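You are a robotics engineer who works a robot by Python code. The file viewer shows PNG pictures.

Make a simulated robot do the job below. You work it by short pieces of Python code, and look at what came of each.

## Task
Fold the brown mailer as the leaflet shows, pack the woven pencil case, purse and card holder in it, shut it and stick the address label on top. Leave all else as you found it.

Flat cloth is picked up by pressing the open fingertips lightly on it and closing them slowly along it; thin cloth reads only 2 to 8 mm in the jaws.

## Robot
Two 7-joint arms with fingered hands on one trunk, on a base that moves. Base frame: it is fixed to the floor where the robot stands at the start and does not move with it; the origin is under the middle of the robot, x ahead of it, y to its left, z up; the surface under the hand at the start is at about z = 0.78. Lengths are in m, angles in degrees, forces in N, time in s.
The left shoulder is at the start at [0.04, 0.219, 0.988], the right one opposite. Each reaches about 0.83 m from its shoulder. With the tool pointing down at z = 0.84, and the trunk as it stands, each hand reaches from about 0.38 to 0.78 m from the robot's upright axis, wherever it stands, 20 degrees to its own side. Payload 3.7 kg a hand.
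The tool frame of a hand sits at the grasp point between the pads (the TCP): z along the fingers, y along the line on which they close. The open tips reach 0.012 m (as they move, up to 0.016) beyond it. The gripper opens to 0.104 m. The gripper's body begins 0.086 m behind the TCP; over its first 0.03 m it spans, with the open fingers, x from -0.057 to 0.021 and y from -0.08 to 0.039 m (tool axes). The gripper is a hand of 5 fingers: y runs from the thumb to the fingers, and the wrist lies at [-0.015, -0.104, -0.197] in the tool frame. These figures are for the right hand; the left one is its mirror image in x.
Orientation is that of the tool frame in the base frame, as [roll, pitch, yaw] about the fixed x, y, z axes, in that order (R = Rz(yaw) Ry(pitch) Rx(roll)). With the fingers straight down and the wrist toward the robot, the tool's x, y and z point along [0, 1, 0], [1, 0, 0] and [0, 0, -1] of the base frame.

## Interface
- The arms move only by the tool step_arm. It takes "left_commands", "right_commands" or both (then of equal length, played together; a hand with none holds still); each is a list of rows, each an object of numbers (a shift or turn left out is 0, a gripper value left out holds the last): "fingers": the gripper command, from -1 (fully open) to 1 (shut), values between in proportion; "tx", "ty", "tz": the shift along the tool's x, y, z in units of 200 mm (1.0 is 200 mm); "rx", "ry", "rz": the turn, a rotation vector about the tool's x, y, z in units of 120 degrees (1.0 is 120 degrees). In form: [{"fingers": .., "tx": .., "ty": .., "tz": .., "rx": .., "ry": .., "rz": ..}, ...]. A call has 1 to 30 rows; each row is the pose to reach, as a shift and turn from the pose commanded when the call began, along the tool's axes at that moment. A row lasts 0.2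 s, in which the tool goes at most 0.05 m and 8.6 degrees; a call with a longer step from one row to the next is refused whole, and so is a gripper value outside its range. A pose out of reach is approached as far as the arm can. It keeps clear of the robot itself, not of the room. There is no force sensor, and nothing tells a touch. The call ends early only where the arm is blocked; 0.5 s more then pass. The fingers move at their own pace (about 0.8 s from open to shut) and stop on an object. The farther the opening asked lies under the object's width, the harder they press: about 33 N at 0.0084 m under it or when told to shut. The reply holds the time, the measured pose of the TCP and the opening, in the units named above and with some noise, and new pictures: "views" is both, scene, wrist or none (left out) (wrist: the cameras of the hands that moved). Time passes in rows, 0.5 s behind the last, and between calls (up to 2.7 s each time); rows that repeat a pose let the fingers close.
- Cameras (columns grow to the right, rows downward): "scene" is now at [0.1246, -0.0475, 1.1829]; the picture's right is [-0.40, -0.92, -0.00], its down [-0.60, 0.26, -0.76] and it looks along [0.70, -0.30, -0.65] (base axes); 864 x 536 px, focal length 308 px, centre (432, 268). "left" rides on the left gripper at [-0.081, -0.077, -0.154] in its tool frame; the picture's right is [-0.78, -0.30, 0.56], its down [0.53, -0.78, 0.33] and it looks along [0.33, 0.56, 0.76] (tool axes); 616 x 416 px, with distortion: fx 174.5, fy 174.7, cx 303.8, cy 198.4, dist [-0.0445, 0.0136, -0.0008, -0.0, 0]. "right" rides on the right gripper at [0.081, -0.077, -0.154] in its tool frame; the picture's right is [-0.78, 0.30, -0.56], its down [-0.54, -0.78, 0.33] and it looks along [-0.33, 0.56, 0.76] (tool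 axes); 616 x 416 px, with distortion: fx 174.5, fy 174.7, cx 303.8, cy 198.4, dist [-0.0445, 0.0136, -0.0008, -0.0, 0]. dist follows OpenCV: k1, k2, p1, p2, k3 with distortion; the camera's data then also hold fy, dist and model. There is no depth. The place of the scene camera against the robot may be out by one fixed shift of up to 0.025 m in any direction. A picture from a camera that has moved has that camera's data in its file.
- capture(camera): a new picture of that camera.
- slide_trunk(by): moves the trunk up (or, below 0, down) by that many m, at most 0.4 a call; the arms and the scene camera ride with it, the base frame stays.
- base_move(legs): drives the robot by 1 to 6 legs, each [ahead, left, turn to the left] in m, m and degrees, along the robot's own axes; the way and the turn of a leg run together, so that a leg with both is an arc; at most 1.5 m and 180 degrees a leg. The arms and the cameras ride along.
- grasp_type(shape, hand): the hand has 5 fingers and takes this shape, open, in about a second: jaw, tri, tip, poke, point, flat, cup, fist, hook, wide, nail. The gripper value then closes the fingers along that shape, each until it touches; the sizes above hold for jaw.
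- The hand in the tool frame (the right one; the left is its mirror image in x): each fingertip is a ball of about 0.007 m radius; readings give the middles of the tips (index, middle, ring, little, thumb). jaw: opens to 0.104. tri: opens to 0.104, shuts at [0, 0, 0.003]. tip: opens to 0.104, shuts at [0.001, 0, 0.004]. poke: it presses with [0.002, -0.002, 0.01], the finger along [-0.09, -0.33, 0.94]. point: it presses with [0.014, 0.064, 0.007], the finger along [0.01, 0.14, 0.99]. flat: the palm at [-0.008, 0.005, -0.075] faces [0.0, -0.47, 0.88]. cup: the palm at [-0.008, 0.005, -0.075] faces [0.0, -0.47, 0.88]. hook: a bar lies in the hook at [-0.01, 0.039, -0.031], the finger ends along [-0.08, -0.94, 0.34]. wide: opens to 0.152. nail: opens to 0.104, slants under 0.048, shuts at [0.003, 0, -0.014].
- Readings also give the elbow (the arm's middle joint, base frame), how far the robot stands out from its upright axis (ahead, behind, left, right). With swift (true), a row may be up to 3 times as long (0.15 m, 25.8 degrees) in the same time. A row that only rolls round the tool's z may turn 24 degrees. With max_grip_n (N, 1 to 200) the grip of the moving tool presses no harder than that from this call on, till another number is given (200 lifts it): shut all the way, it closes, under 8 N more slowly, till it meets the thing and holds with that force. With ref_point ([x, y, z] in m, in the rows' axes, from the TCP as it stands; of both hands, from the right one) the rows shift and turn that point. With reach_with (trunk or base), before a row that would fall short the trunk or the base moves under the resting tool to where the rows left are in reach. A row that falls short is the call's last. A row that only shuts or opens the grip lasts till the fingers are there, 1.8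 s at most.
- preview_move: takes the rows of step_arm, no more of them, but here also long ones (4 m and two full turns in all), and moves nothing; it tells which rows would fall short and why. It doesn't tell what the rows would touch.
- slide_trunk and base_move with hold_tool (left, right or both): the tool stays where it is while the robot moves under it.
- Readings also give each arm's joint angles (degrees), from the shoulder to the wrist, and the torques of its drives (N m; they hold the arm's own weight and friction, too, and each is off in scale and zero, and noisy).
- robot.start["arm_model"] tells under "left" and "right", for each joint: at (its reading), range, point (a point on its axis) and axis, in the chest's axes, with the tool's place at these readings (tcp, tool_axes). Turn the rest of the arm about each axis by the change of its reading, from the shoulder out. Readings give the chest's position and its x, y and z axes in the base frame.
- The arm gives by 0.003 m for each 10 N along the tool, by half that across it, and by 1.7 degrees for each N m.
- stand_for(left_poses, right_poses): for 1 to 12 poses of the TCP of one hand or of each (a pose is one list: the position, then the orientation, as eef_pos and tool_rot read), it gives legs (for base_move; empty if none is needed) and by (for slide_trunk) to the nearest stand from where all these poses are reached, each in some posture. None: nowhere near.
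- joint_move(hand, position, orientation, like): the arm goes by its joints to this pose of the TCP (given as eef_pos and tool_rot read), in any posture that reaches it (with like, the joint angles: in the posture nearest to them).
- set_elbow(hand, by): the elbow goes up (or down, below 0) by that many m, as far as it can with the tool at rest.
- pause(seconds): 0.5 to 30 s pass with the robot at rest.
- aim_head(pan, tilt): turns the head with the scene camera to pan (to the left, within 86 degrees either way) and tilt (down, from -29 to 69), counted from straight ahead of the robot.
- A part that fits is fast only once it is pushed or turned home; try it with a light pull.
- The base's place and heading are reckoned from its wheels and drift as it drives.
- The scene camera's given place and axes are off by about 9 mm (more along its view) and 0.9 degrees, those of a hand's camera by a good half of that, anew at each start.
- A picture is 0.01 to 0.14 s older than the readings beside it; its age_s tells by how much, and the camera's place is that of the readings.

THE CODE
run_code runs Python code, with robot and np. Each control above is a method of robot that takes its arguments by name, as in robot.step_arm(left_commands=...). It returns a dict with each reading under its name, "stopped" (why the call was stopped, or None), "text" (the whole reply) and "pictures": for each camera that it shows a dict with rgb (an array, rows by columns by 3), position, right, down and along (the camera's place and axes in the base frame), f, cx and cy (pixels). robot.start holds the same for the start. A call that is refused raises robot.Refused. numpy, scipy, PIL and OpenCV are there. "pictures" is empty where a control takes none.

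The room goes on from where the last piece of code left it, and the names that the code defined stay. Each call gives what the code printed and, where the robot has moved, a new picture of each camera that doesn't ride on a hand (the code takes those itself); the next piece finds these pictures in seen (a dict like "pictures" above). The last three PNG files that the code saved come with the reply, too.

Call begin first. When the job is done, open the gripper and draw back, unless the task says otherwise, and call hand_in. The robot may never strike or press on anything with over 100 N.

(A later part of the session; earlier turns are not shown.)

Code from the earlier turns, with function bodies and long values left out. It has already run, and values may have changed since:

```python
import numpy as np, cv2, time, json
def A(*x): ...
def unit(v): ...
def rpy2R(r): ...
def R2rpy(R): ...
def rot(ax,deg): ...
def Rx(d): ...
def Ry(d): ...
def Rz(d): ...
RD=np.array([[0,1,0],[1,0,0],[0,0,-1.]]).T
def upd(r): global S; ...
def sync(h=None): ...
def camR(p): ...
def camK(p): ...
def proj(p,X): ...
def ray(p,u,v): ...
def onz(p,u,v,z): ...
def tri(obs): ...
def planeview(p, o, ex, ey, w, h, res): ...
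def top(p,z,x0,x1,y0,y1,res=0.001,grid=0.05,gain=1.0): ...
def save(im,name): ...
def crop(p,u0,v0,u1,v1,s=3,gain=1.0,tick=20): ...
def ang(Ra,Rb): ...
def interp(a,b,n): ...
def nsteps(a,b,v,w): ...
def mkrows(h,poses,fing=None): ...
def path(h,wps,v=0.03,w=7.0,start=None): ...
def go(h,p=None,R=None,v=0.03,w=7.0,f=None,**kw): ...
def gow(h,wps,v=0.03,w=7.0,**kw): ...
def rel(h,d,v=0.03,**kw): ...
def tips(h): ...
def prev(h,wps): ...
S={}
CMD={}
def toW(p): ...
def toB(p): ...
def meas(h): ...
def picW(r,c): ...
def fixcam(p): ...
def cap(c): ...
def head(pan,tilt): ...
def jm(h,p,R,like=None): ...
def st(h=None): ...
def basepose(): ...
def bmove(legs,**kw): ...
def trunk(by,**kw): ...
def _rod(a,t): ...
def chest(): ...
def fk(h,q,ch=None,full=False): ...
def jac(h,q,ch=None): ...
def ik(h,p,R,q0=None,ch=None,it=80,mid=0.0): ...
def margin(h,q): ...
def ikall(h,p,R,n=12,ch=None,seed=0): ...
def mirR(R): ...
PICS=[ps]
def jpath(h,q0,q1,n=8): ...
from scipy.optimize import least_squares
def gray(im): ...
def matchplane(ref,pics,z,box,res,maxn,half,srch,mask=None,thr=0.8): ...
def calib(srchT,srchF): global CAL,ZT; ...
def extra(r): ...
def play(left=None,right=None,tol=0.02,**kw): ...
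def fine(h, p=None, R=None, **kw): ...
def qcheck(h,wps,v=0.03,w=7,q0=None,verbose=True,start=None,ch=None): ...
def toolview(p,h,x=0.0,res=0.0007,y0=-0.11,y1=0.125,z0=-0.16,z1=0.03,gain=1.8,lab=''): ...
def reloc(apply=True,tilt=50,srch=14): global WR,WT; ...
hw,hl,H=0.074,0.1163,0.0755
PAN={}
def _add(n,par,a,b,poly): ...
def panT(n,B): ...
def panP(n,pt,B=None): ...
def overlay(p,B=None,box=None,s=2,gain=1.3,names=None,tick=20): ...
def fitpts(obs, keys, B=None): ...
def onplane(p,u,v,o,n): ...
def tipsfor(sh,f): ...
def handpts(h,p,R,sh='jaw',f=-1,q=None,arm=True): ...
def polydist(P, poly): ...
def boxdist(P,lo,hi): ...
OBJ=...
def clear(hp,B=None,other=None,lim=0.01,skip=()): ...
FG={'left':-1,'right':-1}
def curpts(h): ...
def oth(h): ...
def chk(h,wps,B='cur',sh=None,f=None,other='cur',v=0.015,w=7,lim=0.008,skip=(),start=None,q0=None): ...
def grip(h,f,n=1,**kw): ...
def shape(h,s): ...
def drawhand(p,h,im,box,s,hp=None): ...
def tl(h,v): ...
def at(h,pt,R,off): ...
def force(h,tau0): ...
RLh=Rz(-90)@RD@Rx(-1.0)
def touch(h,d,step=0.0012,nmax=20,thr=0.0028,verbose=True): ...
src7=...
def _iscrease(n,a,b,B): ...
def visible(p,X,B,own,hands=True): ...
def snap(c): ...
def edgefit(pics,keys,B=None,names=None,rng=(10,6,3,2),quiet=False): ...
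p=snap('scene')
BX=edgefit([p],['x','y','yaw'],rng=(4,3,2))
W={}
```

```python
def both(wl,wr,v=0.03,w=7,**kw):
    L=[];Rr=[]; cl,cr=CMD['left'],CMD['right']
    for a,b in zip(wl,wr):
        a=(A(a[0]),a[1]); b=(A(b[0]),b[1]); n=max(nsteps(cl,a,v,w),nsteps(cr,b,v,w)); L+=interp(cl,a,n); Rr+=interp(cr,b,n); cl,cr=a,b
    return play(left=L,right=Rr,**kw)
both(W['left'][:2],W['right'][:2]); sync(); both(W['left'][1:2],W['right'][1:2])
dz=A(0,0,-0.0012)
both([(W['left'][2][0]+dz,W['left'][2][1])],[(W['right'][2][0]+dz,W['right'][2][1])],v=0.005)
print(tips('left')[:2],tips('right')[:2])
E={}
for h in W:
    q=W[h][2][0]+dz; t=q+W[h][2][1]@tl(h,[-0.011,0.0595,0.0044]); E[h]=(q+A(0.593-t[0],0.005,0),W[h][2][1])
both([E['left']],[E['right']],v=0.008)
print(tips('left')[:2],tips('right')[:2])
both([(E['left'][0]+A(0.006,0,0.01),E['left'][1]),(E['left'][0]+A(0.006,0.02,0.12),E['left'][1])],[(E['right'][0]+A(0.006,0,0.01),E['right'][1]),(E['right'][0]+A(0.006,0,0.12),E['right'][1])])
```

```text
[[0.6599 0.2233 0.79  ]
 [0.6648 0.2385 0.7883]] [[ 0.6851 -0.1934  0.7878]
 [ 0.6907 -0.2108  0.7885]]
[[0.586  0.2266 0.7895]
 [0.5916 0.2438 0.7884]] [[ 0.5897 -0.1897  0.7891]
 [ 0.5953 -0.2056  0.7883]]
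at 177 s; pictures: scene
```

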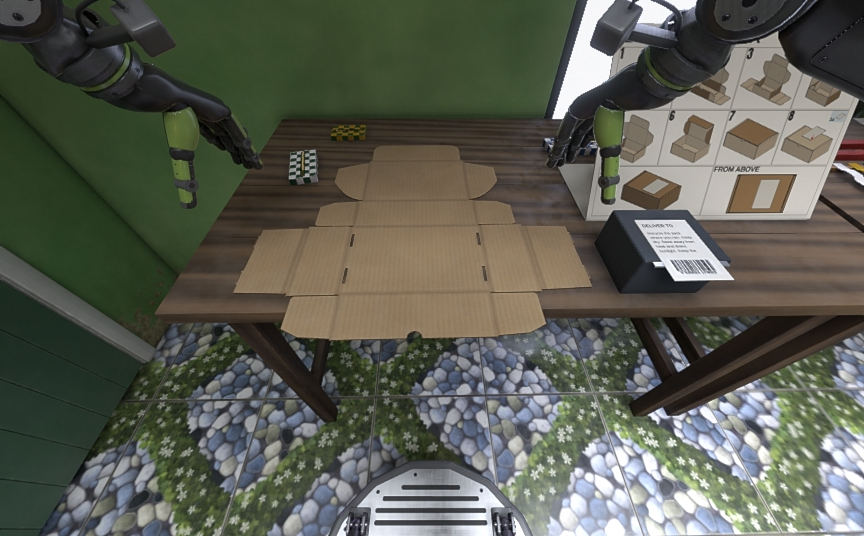

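```python
bmove([[-0.11,0,0]]); reloc()
p=snap('scene'); BX=edgefit([p],['x','y','yaw'],dict(BX,x=0.517,y=0.014,yaw=0),rng=(8,5,3,2))
def bx(v,B=None): B=B or BX; return A(B['x'],B['y'],0)+Rz(B['yaw'])@A(v)      # box frame (z absolute) to work frame
def bR(R,B=None): return Rz((B or BX)['yaw'])@R
hold=(bx([0.018,0.035,0.79]),bR(RLh))
ql=chk('left',[(hold[0]+A(0,0,0.08),hold[1]),hold],skip=('base',))
HP=handpts('left',*hold,'jaw',-1,ql)
fo=-1+2*(1-0.03/0.104); thumb=tipsfor('jaw',fo)[4]
def frontpose(th,y=-0.06,r=0.056,gap=0.008,yaw=12):
    d=A(-np.cos(np.radians(th)),0,np.sin(np.radians(th))); n=A(d[2],0,-d[0])
    R=bR(Ry(-58+th*70/115)@Rz(yaw)@RD)
    return at('right',bx(A(-hw,y,0.781)+r*d-gap*n),R,thumb),R
q0=frontpose(-4)
pre=[([0.36,-0.16,0.92],bR(Rz(12)@Ry(-25)@RD)),(q0[0]+A(-0.06,0,0.03),q0[1]),(q0[0]+A(-0.05,0,0),q0[1]),q0]
q=chk('right',pre,f=fo,other=HP); cur=q0
for th in range(10,131,20):
    q=chk('right',[frontpose(th)],B=dict(BX,F=th),f=fo,other=HP,start=frontpose(th-1),q0=q); 
    print('   holder',clear(HP,dict(BX,F=th),skip=('base','table')))
```

```text
base [-0.0561 -0.0017  0.    ] -0.822391859313815
reloc 411 [-0.0002  0.0002 -0.0385] med 0.0001
fit {'x': 0.5221, 'y': 0.0151, 'yaw': 0.5} n 405 med 0.26
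l [0.54 0.05 0.87] m29  
l [0.54 0.05 0.79] m30  table:f4/-2
r [ 0.36 -0.16  0.92] m2 IKERR 0.020 [ 93.  63. -74. 142.  52. -76.  69.] 
r [ 0.341 -0.041  0.819] m2 IKERR 0.065 [  0.  18. -53. 138. -61. -56.  44.] 
r [ 0.351 -0.041  0.789] m7  
r [ 0.401 -0.041  0.789] m12  F:f4/0
r [ 0.403 -0.041  0.801] m12  F:f4/-4
   holder {}
r [ 0.411 -0.041  0.818] m10  F:f4/-1
   holder {}
r [ 0.424 -0.041  0.831] m14  F:f4/-1
   holder {}
r [ 0.442 -0.041  0.839] m15  F:f4/-1
   holder {}
r [ 0.462 -0.041  0.841] m28  F:f4/-1
   holder {}
r [ 0.482 -0.041  0.836] m35  F:f4/-1 other:f0/f0/27
   holder {}
r [ 0.499 -0.041  0.824] m34  F:f4/-1 other:f0/f1/8
   holder {}
at 180 s; pictures: scene
```

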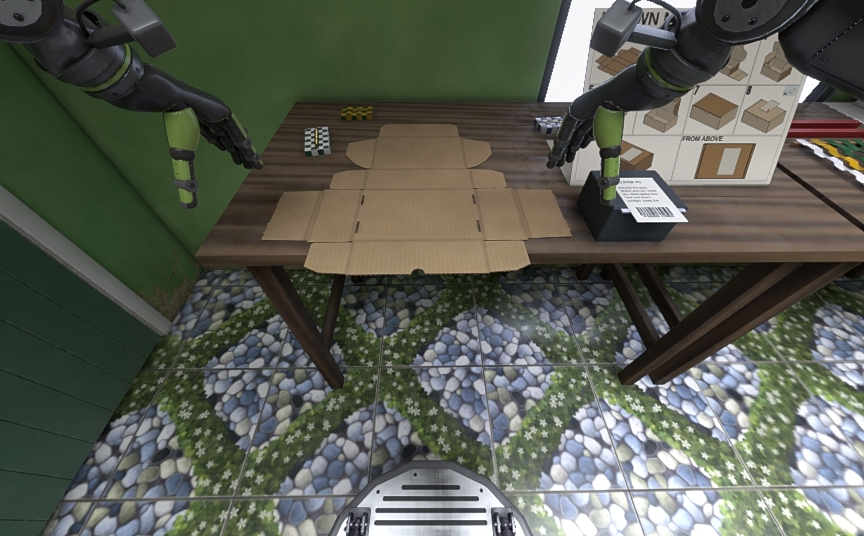

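```python
trunk(0.10)
ql=chk('left',[(hold[0]+A(0,0,0.08),hold[1]),hold],skip=('base',))
HP=handpts('left',*hold,'jaw',-1,ql)
def frontpose(th,y=-0.06,r=0.056,gap=0.008,yaw=12):
    d=A(-np.cos(np.radians(th)),0,np.sin(np.radians(th))); n=A(d[2],0,-d[0])
    R=bR(Ry(-52+th*64/115)@Rz(yaw)@RD)
    return at('right',bx(A(-hw,y,0.781)+r*d-gap*n),R,thumb),R
q0=frontpose(-6)
pre=[([0.39,-0.12,0.90],bR(Rz(12)@Ry(-25)@RD)),(q0[0]+A(-0.04,0,0.03),q0[1]),(q0[0]+A(-0.04,0,0),q0[1]),q0]
qcheck('right',pre+[frontpose(t) for t in(30,60,90,115)])
chk('right',pre,f=fo,other=HP)
```

```text
chest [-0.0533 -0.0017  1.0915]
l [0.54 0.05 0.87] m33  
l [0.54 0.05 0.79] m36  table:f4/-2
r [ 0.39 -0.12  0.9 ] q [ 64  52 -76 140  15 -77  75] marg 4 err 0.000 el [ 0.17 -0.46  1.  ] wr [ 0.22 -0.17  1.03]
r [ 0.363 -0.041  0.816] q [  4  25 -59 123 -67 -57  65] marg 3 err 0.000 el [ 0.01 -0.34  0.8 ] wr [ 0.15 -0.08  0.85]
r [ 0.363 -0.041  0.786] q [  2  24 -58 118 -72 -54  72] marg 25 err 0.000 el [-0.   -0.33  0.8 ] wr [ 0.15 -0.08  0.82]
r [ 0.403 -0.041  0.786] q [  6  22 -54 113 -68 -50  71] marg 28 err 0.000 el [ 0.02 -0.32  0.79] wr [ 0.19 -0.08  0.82]
r [ 0.412 -0.041  0.817] q [ 14  17 -48 124 -27 -67  40] marg 19 err 0.000 el [ 0.07 -0.3   0.8 ] wr [ 0.22 -0.08  0.92]
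r [ 0.433 -0.041  0.835] q [ 30  15 -45 120  -2 -86  36] marg 20 err 0.000 el [ 0.15 -0.29  0.83] wr [ 0.28 -0.08  0.99]
r [ 0.462 -0.041  0.841] q [ 65  26 -70 105  37 -83  57] marg 26 err 0.000 el [ 0.25 -0.34  0.97] wr [ 0.36 -0.08  1.03]
r [ 0.486 -0.041  0.834] q [ 78  23 -81  87  61 -75  52] marg 37 err 0.000 el [ 0.28 -0.33  1.03] wr [ 0.43 -0.08  1.05]
r [ 0.39 -0.12  0.9 ] m4  
r [ 0.363 -0.041  0.816] m3  
r [ 0.363 -0.041  0.786] m23  
r [ 0.403 -0.041  0.786] m27  F:f4/0
at 182 s; pictures: scene
```

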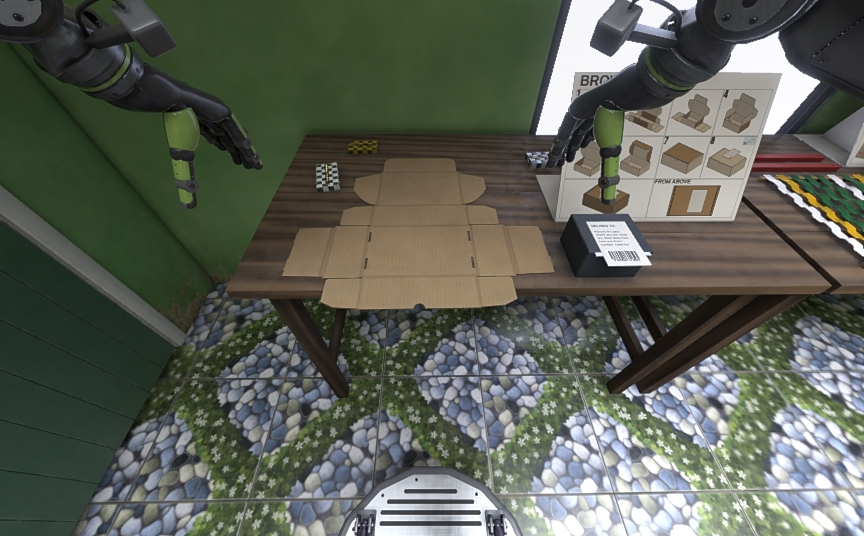

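```python
def land(h,pose,up=0.012,push=0.0,v=0.03):
    p,R=pose; go(h,p+A(0,0,up),R,v=v); sync(h); go(h,p+A(0,0,up),R); go(h,p-A(0,0,push),R,v=0.006)
go('left',hold[0]+A(0,0,0.08),hold[1]); land('left',hold,push=0.002); st('left')
grip('right',fo)
pre=[([0.42,-0.12,0.87],bR(Rz(12)@Ry(-25)@RD)),(q0[0]+A(-0.04,0,0.04),q0[1]),(q0[0]+A(-0.04,0,0),q0[1])]
chk('right',pre); gow('right',pre); fine('right'); st('right'); print(tips('right')[[0,4]])
go('right',*q0,v=0.01)
gow('right',[frontpose(t) for t in range(0,31,5)],v=0.01)
p=snap('scene'); a=snap('right'); B2=edgefit([p,a],['x','y','yaw','F'],dict(BX,F=30),rng=(8,5,3,2)); st()
save(overlay(a,B2,s=2),'a')
```

```text
left p [0.5404 0.0486 0.7933] err [ 0.7 -1.6  5.3] deg 0.6 w 0.1031 jaw q [ 72  16 -71  46 103 -70 -68] el [0.29 0.28 1.01]
r [ 0.42 -0.12  0.87] m12  
r [ 0.363 -0.041  0.826] m10  
r [ 0.363 -0.041  0.786] m22  
right p [ 0.3642 -0.0403  0.7862] err [ 0.9  1.1 -0.2] deg 0.4 w 0.0282 jaw q [  52   27 -114  118  -51  -97   94] el [ 0.2  -0.35  0.91]
[[ 0.3792 -0.0296  0.8009]
 [ 0.3535 -0.0456  0.7659]]
fit {'x': 0.5253, 'y': 0.0148, 'yaw': 1.0, 'F': 25.3} n 571 med 0.42
left p [0.5402 0.0496 0.7946] err [ 0.5 -0.7  6.6] deg 0.5 w 0.0947 jaw q [ 73  16 -71  46 103 -71 -68] el [0.29 0.28 1.01]
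right p [ 0.4097 -0.042   0.8144] err [-2.  -0.6 -2.4] deg 0.3 w 0.0307 jaw q [  63   31 -100  124  -15  -87   87] el [ 0.23 -0.37  0.96]
at 197 s; pictures: scene, a.png
```

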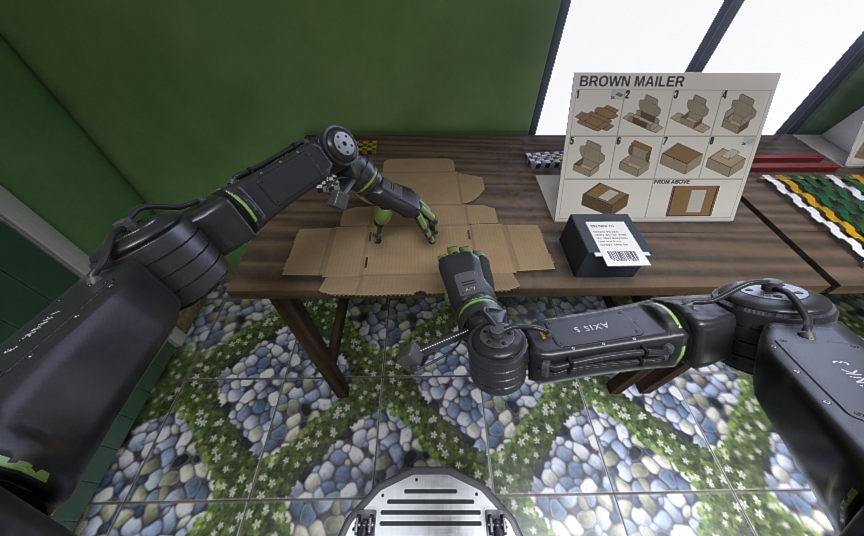

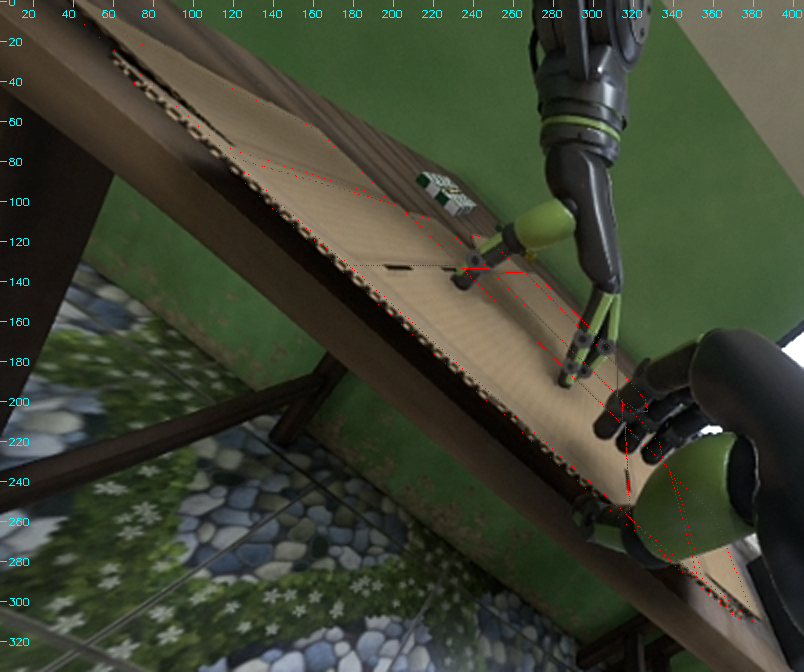

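```python
tauR=A(S['right_joint torques'])
gow('right',[frontpose(t) for t in range(35,61,5)],v=0.01)
p=snap('scene'); a=snap('right'); b=snap('left'); B2=edgefit([p,a,b],['x','y','yaw','F','pitch','z'],dict(B2,F=55,z=0.7806),rng=(8,5,3,2)); st()
gow('right',[frontpose(t) for t in range(65,96,5)],v=0.01)
p=snap('scene'); a=snap('right'); b=snap('left'); B2=edgefit([p,a,b],['x','y','yaw','F','pitch','z'],dict(B2,F=88),rng=(8,5,3,2)); st()
save(np.hstack([overlay(b,B2,box=(200,0,616,416),s=1.6),overlay(a,B2,box=(0,0,416,416),s=1.6)]),'a')
```

```text
fit {'x': 0.5218, 'y': 0.0142, 'yaw': 1.1, 'F': 52.2, 'pitch': 0.3, 'z': 0.7834} n 776 med 0.27
left p [0.541  0.0495 0.7926] err [ 1.2 -0.8  4.6] deg 0.8 w 0.0937 jaw q [ 72  16 -71  46 103 -70 -67] el [0.29 0.28 1.01]
right p [ 0.43   -0.0422  0.8343] err [-2.8 -1.  -0.8] deg 0.2 w 0.0308 jaw q [ 70  31 -90 120  16 -81  79] el [ 0.25 -0.37  1.  ]
fit {'x': 0.5235, 'y': 0.013, 'yaw': 1.4, 'F': 89.5, 'pitch': -0.2, 'z': 0.7809} n 885 med 0.27
left p [0.5424 0.0498 0.793 ] err [ 2.6 -0.5  5. ] deg 0.8 w 0.0941 jaw q [ 72  16 -71  46 103 -70 -68] el [0.29 0.28 1.01]
right p [ 0.4644 -0.0404  0.8391] err [-2.4  0.5 -1.1] deg 0.3 w 0.0306 jaw q [ 77  27 -83 102  46 -76  64] el [ 0.27 -0.35  1.03]
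at 204 s; pictures: scene, a.png
```

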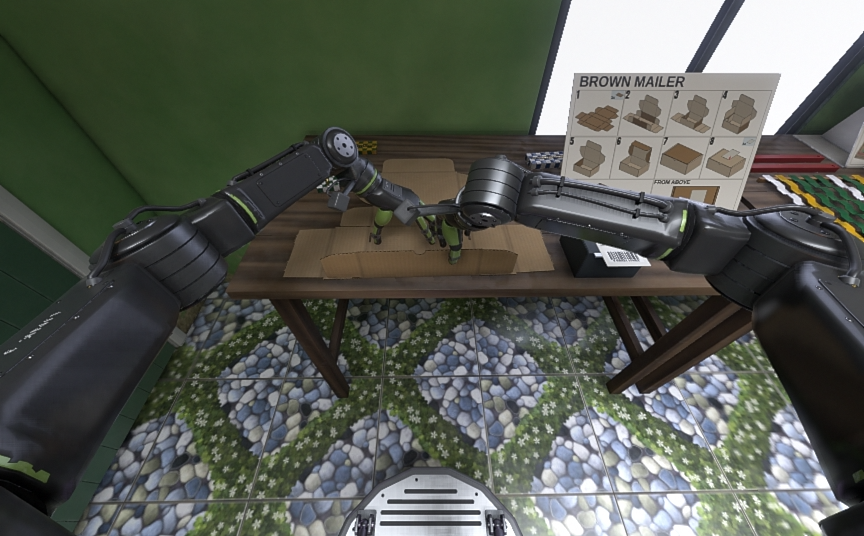

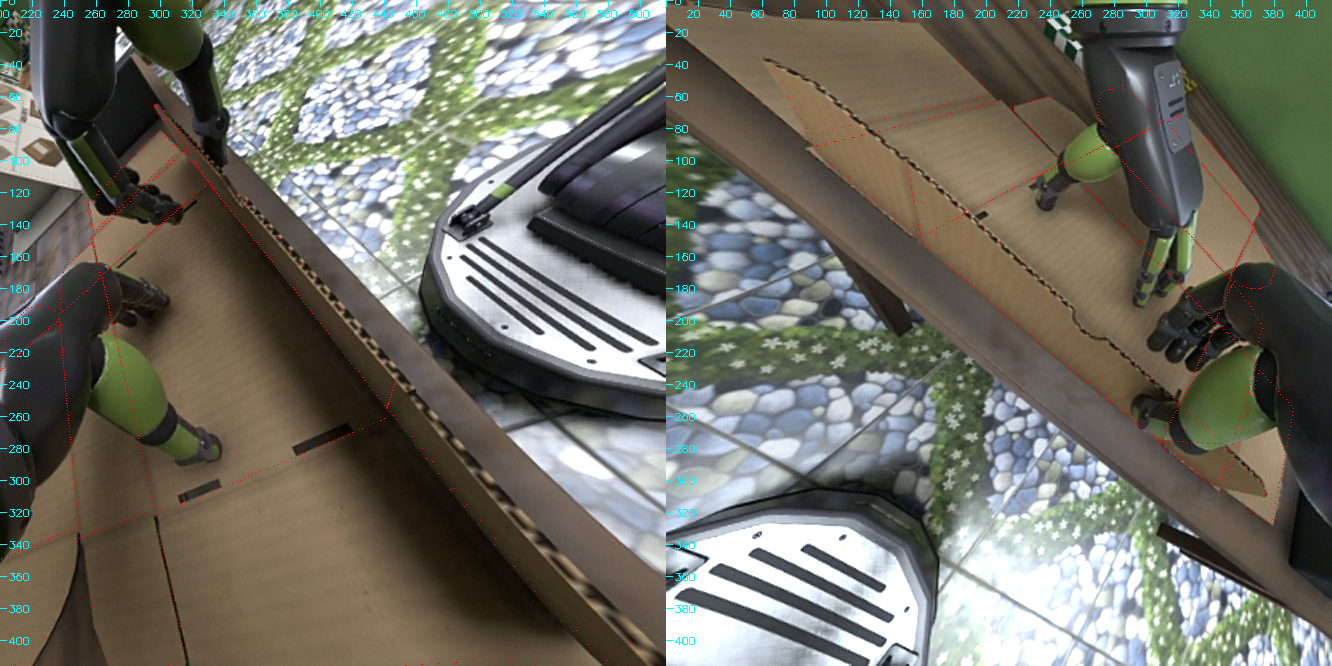

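```python
def fitall(keys,B=None,cams=('scene','left','right'),**kw):
    global PP
    PP={c:snap(c) for c in cams}; kw.setdefault('rng',(8,5,3,2))
    return edgefit(list(PP.values()),keys,B,**kw)
B2.update(pitch=0,z=0.7809)
gow('right',[frontpose(t) for t in (90,85,80,75,70)],v=0.01)
B2=fitall(['x','y','yaw','F'],dict(B2,F=72))
gow('right',[frontpose(t) for t in (65,60,55,50)],v=0.01)
B2=fitall(['x','y','yaw','F'],dict(B2,F=B2['F']-5))
save(np.hstack([overlay(PP['left'],B2,box=(200,0,616,416),s=1.3),overlay(PP['right'],B2,box=(0,0,416,416),s=1.3)]),'a')
```

```text
fit {'x': 0.5227, 'y': 0.0145, 'yaw': 1.2, 'F': 67.0} n 746 med 0.49
fit {'x': 0.5226, 'y': 0.015, 'yaw': 1.3, 'F': 61.4} n 862 med 0.46
at 209 s; pictures: scene, a.png
```

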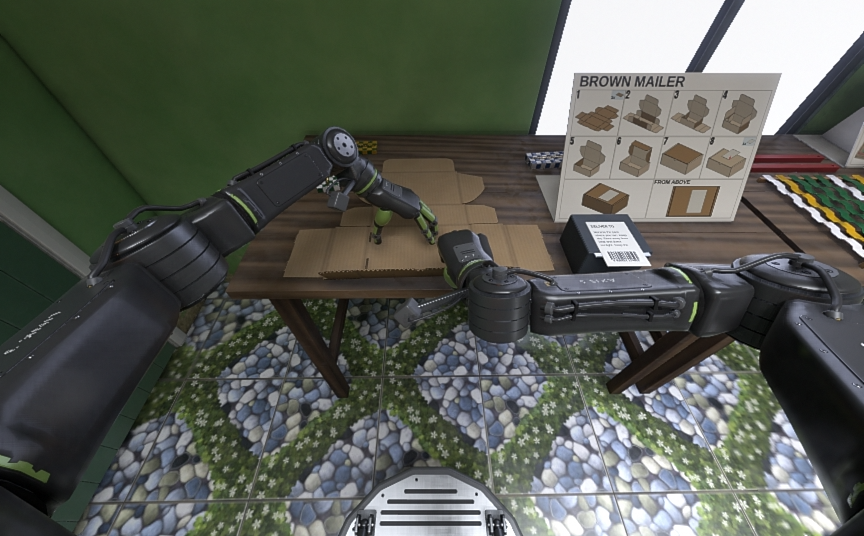

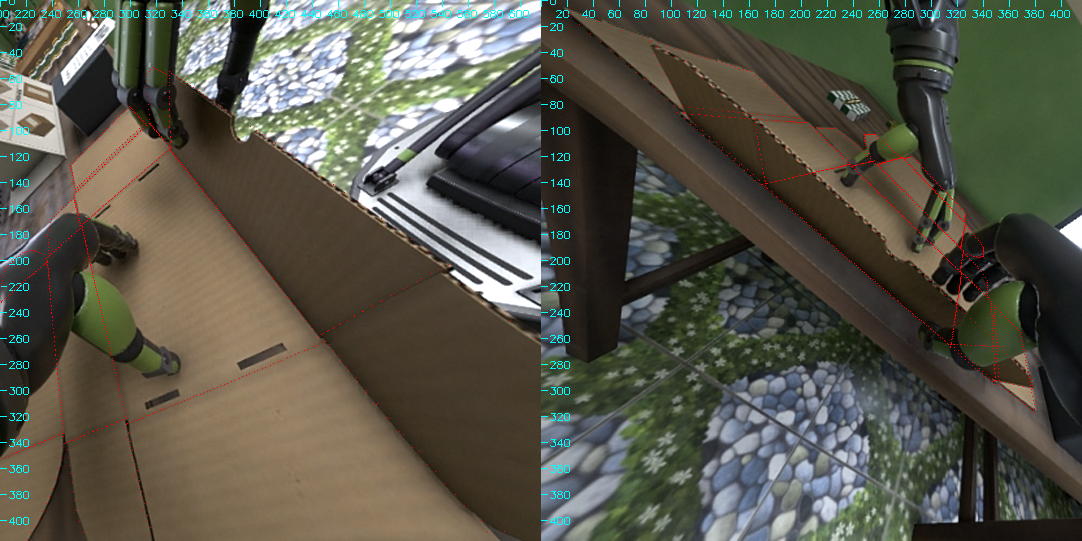

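```python
BX=dict(B2)
def fp(t): return frontpose(t,y=-0.07,r=0.057)
chk('right',[fp(126)],B=None)
gow('right',[fp(t) for t in range(55,127,7)]+[fp(126)],v=0.01)
B2=fitall(['x','y','yaw','F'],dict(B2,F=120))
gow('right',[fp(t) for t in range(120,77,-7)],v=0.01)
B2=fitall(['x','y','yaw','F'],dict(B2,F=88))
upd(robot.pause(seconds=10))
B2=fitall(['x','y','yaw','F'],B2)
save(np.hstack([overlay(PP['left'],B2,box=(200,0,616,416),s=1.3),overlay(PP['right'],B2,box=(0,0,416,416),s=1.3)]),'a')
```

```text
r [ 0.498 -0.051  0.828] m25  other:f0/f1/20
fit {'x': 0.5219, 'y': 0.014, 'yaw': 1.4, 'F': 118.5} n 898 med 0.28
fit {'x': 0.5229, 'y': 0.0137, 'yaw': 1.3, 'F': 82.7} n 794 med 0.38
fit {'x': 0.5228, 'y': 0.0137, 'yaw': 1.3, 'F': 82.6} n 792 med 0.40
at 228 s; pictures: scene, a.png
```

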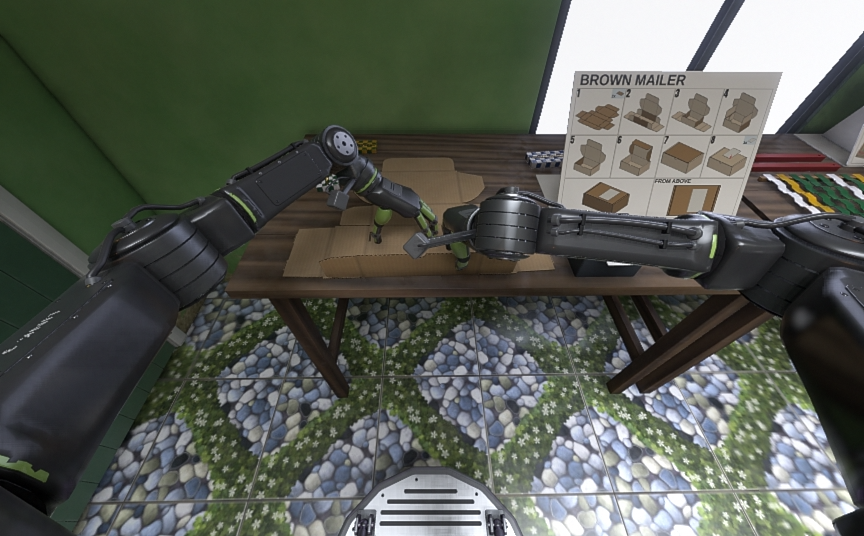

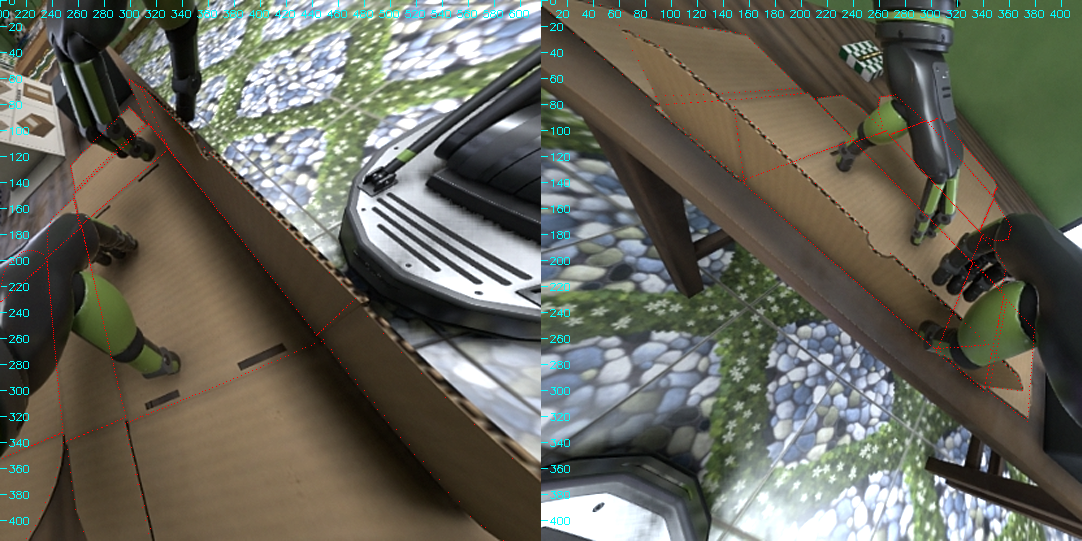

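```python
chk('right',[fp(137)],B=None)
gow('right',[fp(t) for t in range(84,137,7)]+[fp(137)],v=0.01)
B2=fitall(['x','y','yaw','F'],dict(B2,F=129))
gow('right',[fp(t) for t in range(130,84,-7)],v=0.01)
rel('right',[0,0,0.05],v=0.02); go('right',[0.47,-0.17,0.96],Rz(20)@RD)
BX=fitall(['x','y','yaw','F','eFL','eFR'],dict(B2,F=90))
```

```text
r [ 0.507 -0.051  0.82 ] m38  other:f0/f1/13
fit {'x': 0.5227, 'y': 0.0131, 'yaw': 1.9, 'F': 129.3} n 871 med 0.26
fit {'x': 0.5245, 'y': 0.0132, 'yaw': 2.0, 'F': 91.6, 'eFL': -2.7, 'eFR': 0.2} n 1124 med 0.25
at 238 s; pictures: scene
```

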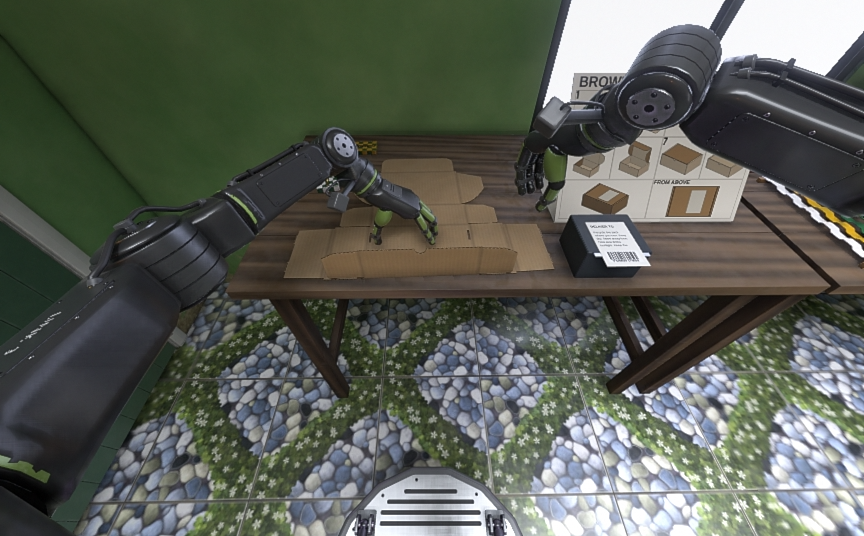

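```python
BX.update(eFL=0,eFR=0,z=0.7809)
rel('left',[0,0,0.10],v=0.02); go('left',[0.42,0.28,1.02],Rz(-30)@RD); sync('left')
def boxpts(B,step=0.008):
    out=[]
    for n in PAN:
        P=panP(n,PAN[n]['poly'],B)
        for a,b in zip(P,np.roll(P,-1,0)): out.append(a+(b-a)*np.linspace(0,1,max(2,int(np.linalg.norm(b-a)/step)))[:,None])
    return np.vstack(out)
def boxclear(B): 
    P=boxpts(B); return {n:round(float(boxdist(P,*OBJ[n]).min())*1000) for n in OBJ}
def carry(h,B0,p0,Bs):
    # tool poses that take the box, held as at (B0,p0), to the poses Bs
    out=[]
    for B in Bs:
        Q=Rz(B['yaw']-B0['yaw']); out.append((A(B['x'],B['y'],B['z'])+Q@(p0[0]-A(B0['x'],B0['y'],B0['z'])),Q@p0[1]))
    return out
pin=(bx([-hw+0.001,-0.015,0.82]),bR(RD))
Bs=[dict(BX,x=x,y=y,yaw=w,z=0.7835) for x,y,w in[(0.5,0.012,2),(0.46,0.01,6),(0.43,0.005,15),(0.415,0,25),(0.41,-0.005,35),(0.41,-0.02,45),(0.41,-0.03,55),(0.42,-0.03,65),(0.44,-0.02,75),(0.46,-0.01,85),(0.48,0,90)]]
for B in Bs: print(B['yaw'],boxclear(B))
cw=carry('right',BX,pin,Bs)
qcheck('right',[(pin[0]+A(0,0,0.08),pin[1]),pin]+cw[::2])
save(top(PICS[0],0.78,0.68,1.04,0.1,0.4,0.0006,grid=0.02,gain=1.3),'a')
```

```text
2 {'disp': 30, 'foot': 51, 'purse': 28, 'card': 53, 'pencil': 144}
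6 {'disp': 25, 'foot': 69, 'purse': 19, 'card': 93, 'pencil': 172}
15 {'disp': 17, 'foot': 72, 'purse': 28, 'card': 130, 'pencil': 213}
25 {'disp': 17, 'foot': 80, 'purse': 6, 'card': 140, 'pencil': 238}
35 {'disp': 26, 'foot': 83, 'purse': 20, 'card': 147, 'pencil': 220}
45 {'disp': 32, 'foot': 66, 'purse': 25, 'card': 173, 'pencil': 208}
55 {'disp': 58, 'foot': 58, 'purse': 28, 'card': 210, 'pencil': 210}
65 {'disp': 107, 'foot': 91, 'purse': 61, 'card': 218, 'pencil': 198}
75 {'disp': 156, 'foot': 141, 'purse': 55, 'card': 231, 'pencil': 186}
85 {'disp': 197, 'foot': 196, 'purse': 67, 'card': 198, 'pencil': 206}
90 {'disp': 219, 'foot': 222, 'purse': 69, 'card': 169, 'pencil': 227}
r [ 0.452 -0.004  0.9  ] q [ 93  19 -93 102  56 -81  84] marg 33 err 0.000 el [ 0.29 -0.31  1.11] wr [ 0.35 -0.02  1.1 ]
r [ 0.452 -0.004  0.82 ] q [ 79  19 -91 100  42 -81  83] marg 34 err 0.000 el [ 0.28 -0.31  1.04] wr [ 0.35 -0.02  1.02]
r [ 0.428 -0.006  0.823] q [ 80  20 -92 106  42 -84  86] marg 31 err 0.000 el [ 0.28 -0.31  1.04] wr [ 0.32 -0.02  1.02]
r [ 0.363 -0.028  0.823] q [ 76  30 -91 122  39 -82  80] marg 21 err 0.000 el [ 0.26 -0.36  1.03] wr [ 0.27 -0.07  1.02]
r [ 0.359 -0.059  0.823] q [ 69  41 -82 124  46 -68  50] marg 19 err 0.000 el [ 0.21 -0.42  1.01] wr [ 0.28 -0.13  1.02]
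r [ 0.38  -0.098  0.823] q [ 64  48 -73 116  67 -58  10] marg 21 err 0.000 el [ 0.18 -0.45  1.  ] wr [ 0.33 -0.19  1.02]
r [ 0.436 -0.094  0.823] q [ 64  39 -66  93  88 -64 -29] marg 35 err 0.000 el [ 0.22 -0.41  0.99] wr [ 0.42 -0.2   1.02]
r [ 0.495 -0.073  0.823] q [ 69  23 -64  66  96 -75 -57] marg 39 err 0.000 el [ 0.26 -0.33  1.  ] wr [ 0.51 -0.18  1.02]
at 244 s; pictures: scene, a.png
```

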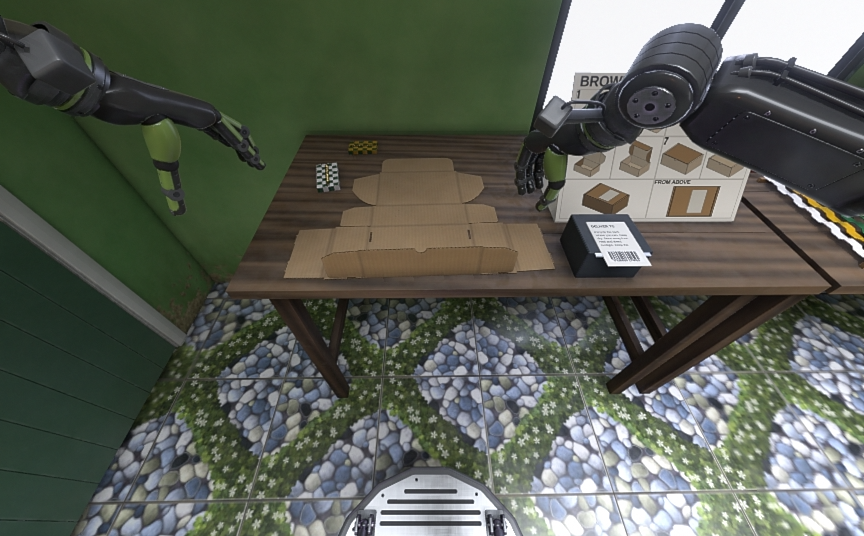

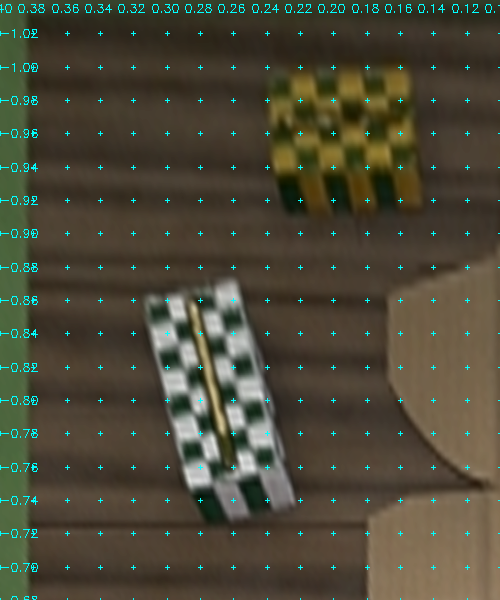

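```python
Bs=[dict(BX,x=x,y=y,yaw=w,z=0.7835) for x,y,w in[(0.5,0.016,2),(0.45,0.018,4),(0.415,0.015,12),(0.395,0.008,25),(0.395,-0.005,35),(0.395,-0.02,45),(0.40,-0.03,55),(0.42,-0.03,65),(0.44,-0.02,75),(0.46,-0.01,85),(0.48,0,90)]]
print([min(boxclear(B).values()) for B in Bs])
cw=carry('right',BX,pin,Bs)
grip('right',-0.1)
go('right',pin[0]+A(0,0,0.08),pin[1]); fine('right'); go('right',*pin,v=0.015)
grip('right',1,max_grip_n=20); st('right'); print(S['right_fingertips'])
B1=fitall(['x','y','yaw','F'],cams=('scene','right'))
gow('right',cw[:3],v=0.012,w=3)
B1=fitall(['x','y','yaw','F'],Bs[2],cams=('scene','right')); print(boxclear(B1))
if abs(B1['yaw']-12)<4:
    gow('right',cw[3:6],v=0.012,w=3)
    B1=fitall(['x','y','yaw','F'],Bs[5],cams=('scene','right')); print(boxclear(B1))
```

```text
[24, 22, 27, 21, 26, 32, 37, 61, 55, 67, 69]
right p [0.4543 0.0011 0.8199] err [ 2.2  5.4 -0.1] deg 0.2 w 0.0 jaw q [ 81  18 -93  99  43 -80  84] el [ 0.28 -0.31  1.04]
[[0.006, 0.0044, 0.0031], [-0.0098, 0.0031, 0.0038], [-0.0261, 0.0008, 0.0001], [-0.0425, 0.0021, -0.012], [0.0006, -0.0085, 0.0024]]
fit {'x': 0.5259, 'y': 0.0071, 'yaw': -3.5, 'F': 89.2} n 627 med 0.46
fit {'x': 0.4148, 'y': 0.0095, 'yaw': 11.1, 'F': 94.9} n 358 med 0.57
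{'disp': 22, 'foot': 93, 'purse': 45, 'card': 143, 'pencil': 210}
fit {'x': 0.3941, 'y': -0.0203, 'yaw': 45.8, 'F': 96.4} n 419 med 0.54
{'disp': 34, 'foot': 76, 'purse': 36, 'card': 192, 'pencil': 221}
at 259 s; pictures: scene
```

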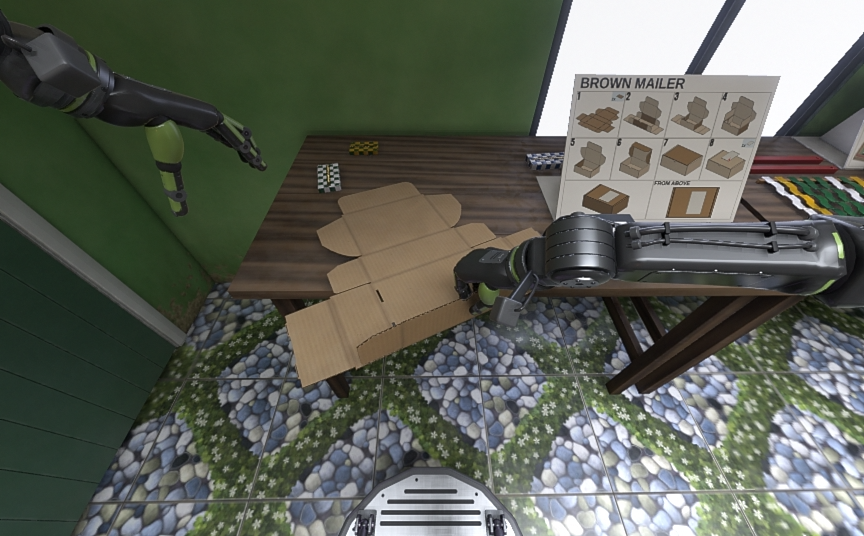

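```python
gow('right',cw[6:],v=0.012,w=3); rel('right',[0,0,-0.0026],v=0.003)
B1=fitall(['x','y','yaw','F'],dict(Bs[-1],z=0.7809),cams=('scene','right'))
grip('right',0.3); grip('right',-0.2)
BX=fitall(['x','y','yaw','F'],B1,cams=('scene','right'))
save(overlay(PP['scene'],s=3),'a'); st()
```

```text
fit {'x': 0.479, 'y': 0.006, 'yaw': 90.8, 'F': 89.1} n 431 med 0.59
fit {'x': 0.4837, 'y': 0.0158, 'yaw': 93.1, 'F': 87.1} n 445 med 0.60
left p [0.4197 0.2769 1.0176] err [ 0.5  2.9 -0.8] deg 0.0 w 0.1018 jaw q [ 94  70 -70 108  92 -75  11] el [0.12 0.5  1.11]
right p [ 0.496  -0.0661  0.8195] err [ 1.   6.9 -0.5] deg 0.2 w 0.061 jaw q [ 84  26 -93  66 119 -61 -61] el [ 0.27 -0.35  1.06]
at 266 s; pictures: scene, a.png
```

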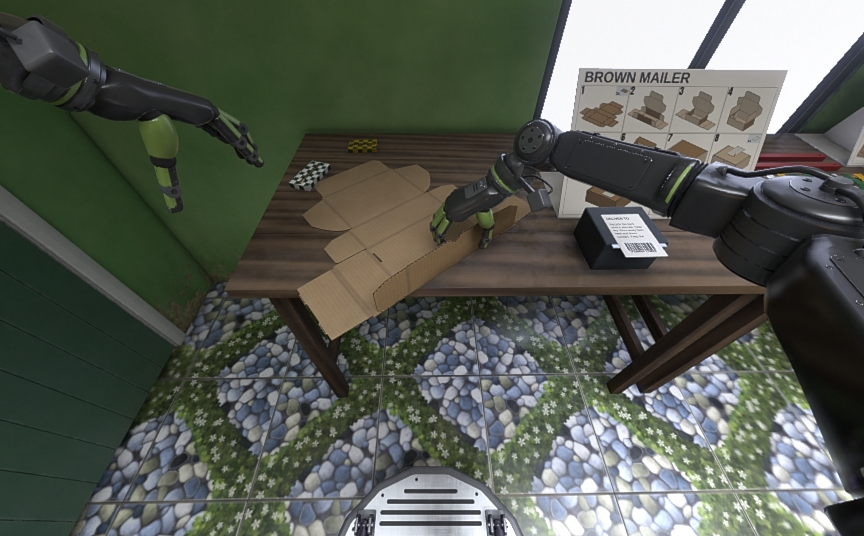

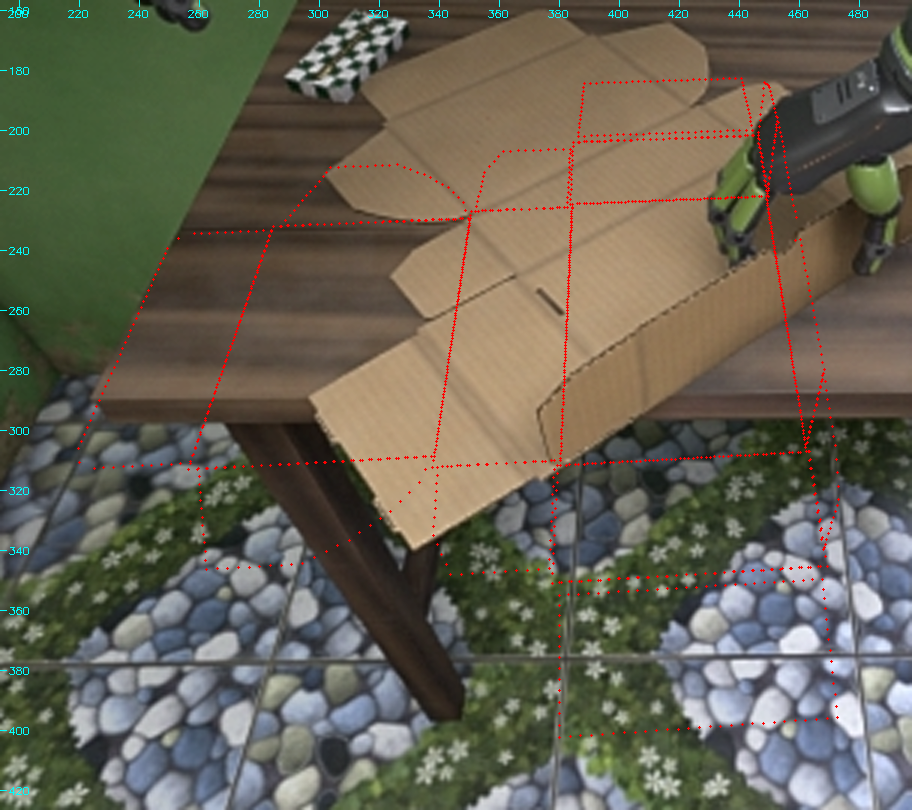

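```python
p=PP['scene']
BX=fitpts([(p,'base',(-0.0685,0.2723),331.5,339.5),(p,'base',(0.0685,0.2723),297.5,289.5),(p,'base',(0.2935,0.105),322,198.5),(p,'base',(0.2935,-0.105),391,168)],['x','y','yaw'],dict(BX,yaw=45,F=90))
BX=edgefit([p,PP['right']],['x','y','yaw','F'],rng=(4,3,2))
save(overlay(p,s=3,box=(270,130,570,350)),'a')
for uv in[(289,181),(312,159),(330,164),(310,184)]: print(onz(p,*uv,0.807))
```

```text
{'x': np.float64(0.5347), 'y': np.float64(-0.0086), 'yaw': np.float64(39.3836)} [ 0.6  0.4 -0.7 -0.4 -0.2 -0.5  0.3  0.2]
fit {'x': 0.5341, 'y': -0.0069, 'yaw': 39.1, 'F': 92.6} n 744 med 0.49
[0.7288 0.3401 0.807 ]
[0.831  0.3076 0.807 ]
[0.8062 0.2544 0.807 ]
[0.7159 0.2853 0.807 ]
at 266 s; pictures: a.png
```

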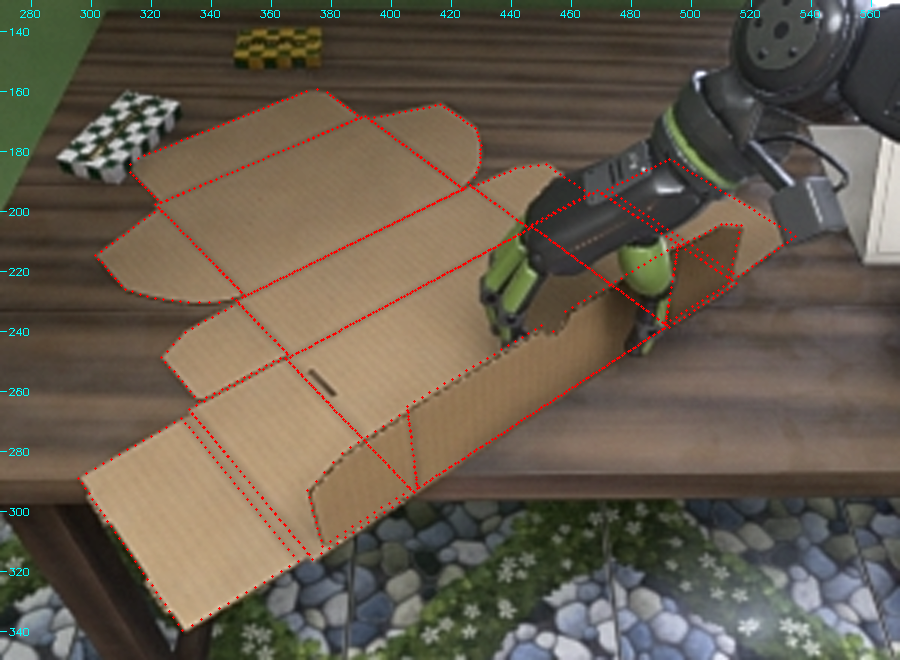

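```python
OBJ['purse']=([0.712,0.25,0.78],[0.83,0.345,0.81])
PURSE=np.c_[A([[0.727,0.340],[0.831,0.308],[0.808,0.250],[0.714,0.283]]),np.zeros(4)]
def pclear(B):
    P=boxpts(B); P=P[P[:,2]<0.815].copy(); P[:,2]=0; return round(float(polydist(P,PURSE).min())*1000)
Pb=A(-hw,-0.085,0)
def BatP(P,w): c=A(*P,0)-Rz(w)@Pb; return dict(BX,x=c[0],y=c[1],yaw=w)
P0=bx(Pb)[:2]; print(P0)
Bs=[BatP(P0,39.1),BatP((0.495,-0.125),39.1),BatP((0.465,-0.128),40),BatP((0.465,-0.13),48),BatP((0.47,-0.13),56),BatP((0.48,-0.125),64),BatP((0.50,-0.115),72),BatP((0.525,-0.10),80),BatP((0.55,-0.085),86),BatP((0.565,-0.074),90)]
for B in Bs: c=boxclear(B); print(round(B['x'],3),round(B['y'],3),B['yaw'],pclear(B),c['disp'],c['foot'])
rel('right',[0,0,0.07],v=0.02); sync('right')
shape('left','poke'); print(S['left_fingertips'])
pk=A(0.001,0.002,0.004)
RW=[(bx(Pb+A(0,0,0.822),B),bR(Rz(3)@RD,B)) for B in Bs]
LW=[]
for B in Bs:
    R=Rz(-15)@Ry(-8)@RD; LW.append((at('left',bx([-hw+0.008,0.10,0.838],B),R,pk),R))
qr=chk('right',[(RW[0][0]+A(0,0,0.07),RW[0][1]),RW[0]],f=0); ql=chk('left',[(LW[0][0]+A(0,0,0.07),LW[0][1]),LW[0]],other=handpts('right',*RW[0],'jaw',1,qr))
for i in (2,5,9):
    qr=chk('right',[RW[i]],B=None,f=1,other=None,start=RW[i-1],q0=qr); ql=chk('left',[LW[i]],B=Bs[i],other=handpts('right',*RW[i],'jaw',1,qr),start=(LW[i][0]+A(0,0,0.001),LW[i][1]),q0=ql)
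```

```text
[ 0.5303 -0.1195]
0.534 -0.007 39.1 0 87 37
0.499 -0.012 39.1 0 57 31
0.467 -0.015 40 17 35 36
0.451 -0.018 48 36 60 47
0.441 -0.021 56 42 87 68
0.436 -0.021 64 42 118 96
0.442 -0.018 72 69 148 130
0.454 -0.012 80 79 182 171
0.47 -0.005 86 66 205 204
0.48 0.0 90 66 219 222
[[-0.0019, 0.0068, 0.0047], [0.0097, -0.003, -0.0458], [0.0253, -0.0068, -0.05], [0.0389, -0.0088, -0.0559], [-0.011, 0.001, -0.0387]]
r [ 0.53  -0.12   0.892] m43  
r [ 0.53  -0.12   0.822] m51  
l [0.418 0.031 0.912] m20  
l [0.418 0.031 0.842] m23  F:f0/-3 eFL:f0/6
r [ 0.465 -0.128  0.822] m43  
l [0.35  0.02  0.842] m13  F:f0/-3 eFL:f0/6
r [ 0.48  -0.125  0.822] m50  
l [ 0.315 -0.035  0.842] m14  F:f0/-4 eFL:f0/6
r [ 0.565 -0.074  0.822] m16  
l [ 0.378 -0.064  0.842] m28  F:f0/-6 eFL:f0/6 other:cam/upper/28
at 269 s; pictures: scene
```

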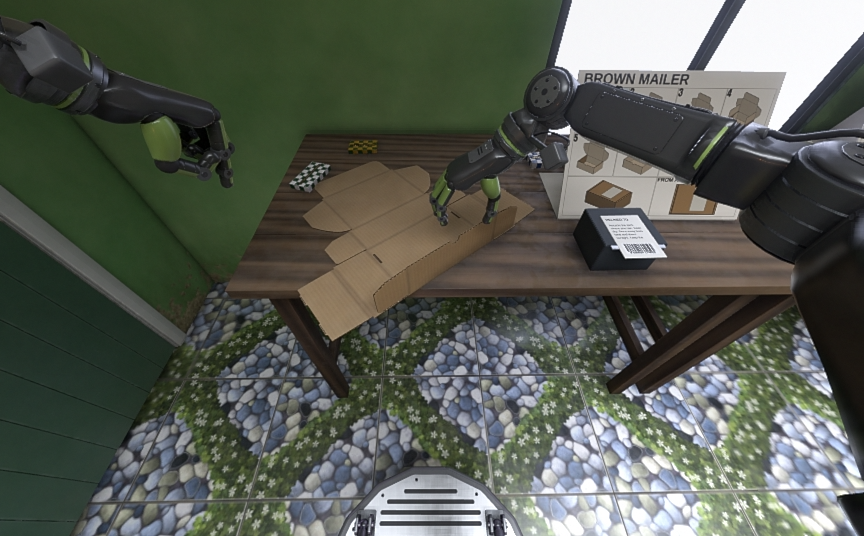

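```python
RW=[(bx(Pb+A(0,0,0.822),B),bR(Rz(6)@RD,B)) for B in Bs]
LW=[]
for B in Bs:
    R=Rz(-28)@Ry(-5)@RD; LW.append((at('left',bx([-hw+0.011,0.10,0.838],B),R,pk),R))
both([(LW[0][0]+A(0,0,0.06),LW[0][1])],[(RW[0][0]+A(0,0,0.06),RW[0][1])]); sync(); both([(LW[0][0]+A(0,0,0.06),LW[0][1])],[(RW[0][0]+A(0,0,0.06),RW[0][1])])
both([LW[0]],[RW[0]],v=0.015)
grip('right',1,max_grip_n=10)
both(LW[1:6],RW[1:6],v=0.012,w=3); st()
p=snap('scene'); B1=edgefit([p],['x','y','yaw'],Bs[5],rng=(8,5,3,2)); save(overlay(p,B1,s=2),'a')
```

```text
left p [ 0.3184 -0.0339  0.841 ] err [ 1.4 -1.9 -0.8] deg 0.3 w 0.0 poke q [ 71  24 -88 129  32 -86  76] el [0.27 0.32 1.  ]
right p [ 0.4773 -0.1245  0.8243] err [-2.7  0.5  2.3] deg 0.3 w 0.0014 jaw q [ 87  40 -99  85 109 -46 -36] el [ 0.23 -0.41  1.08]
fit {'x': 0.4406, 'y': -0.0244, 'yaw': 63.8} n 281 med 0.39
at 282 s; pictures: scene, a.png
```

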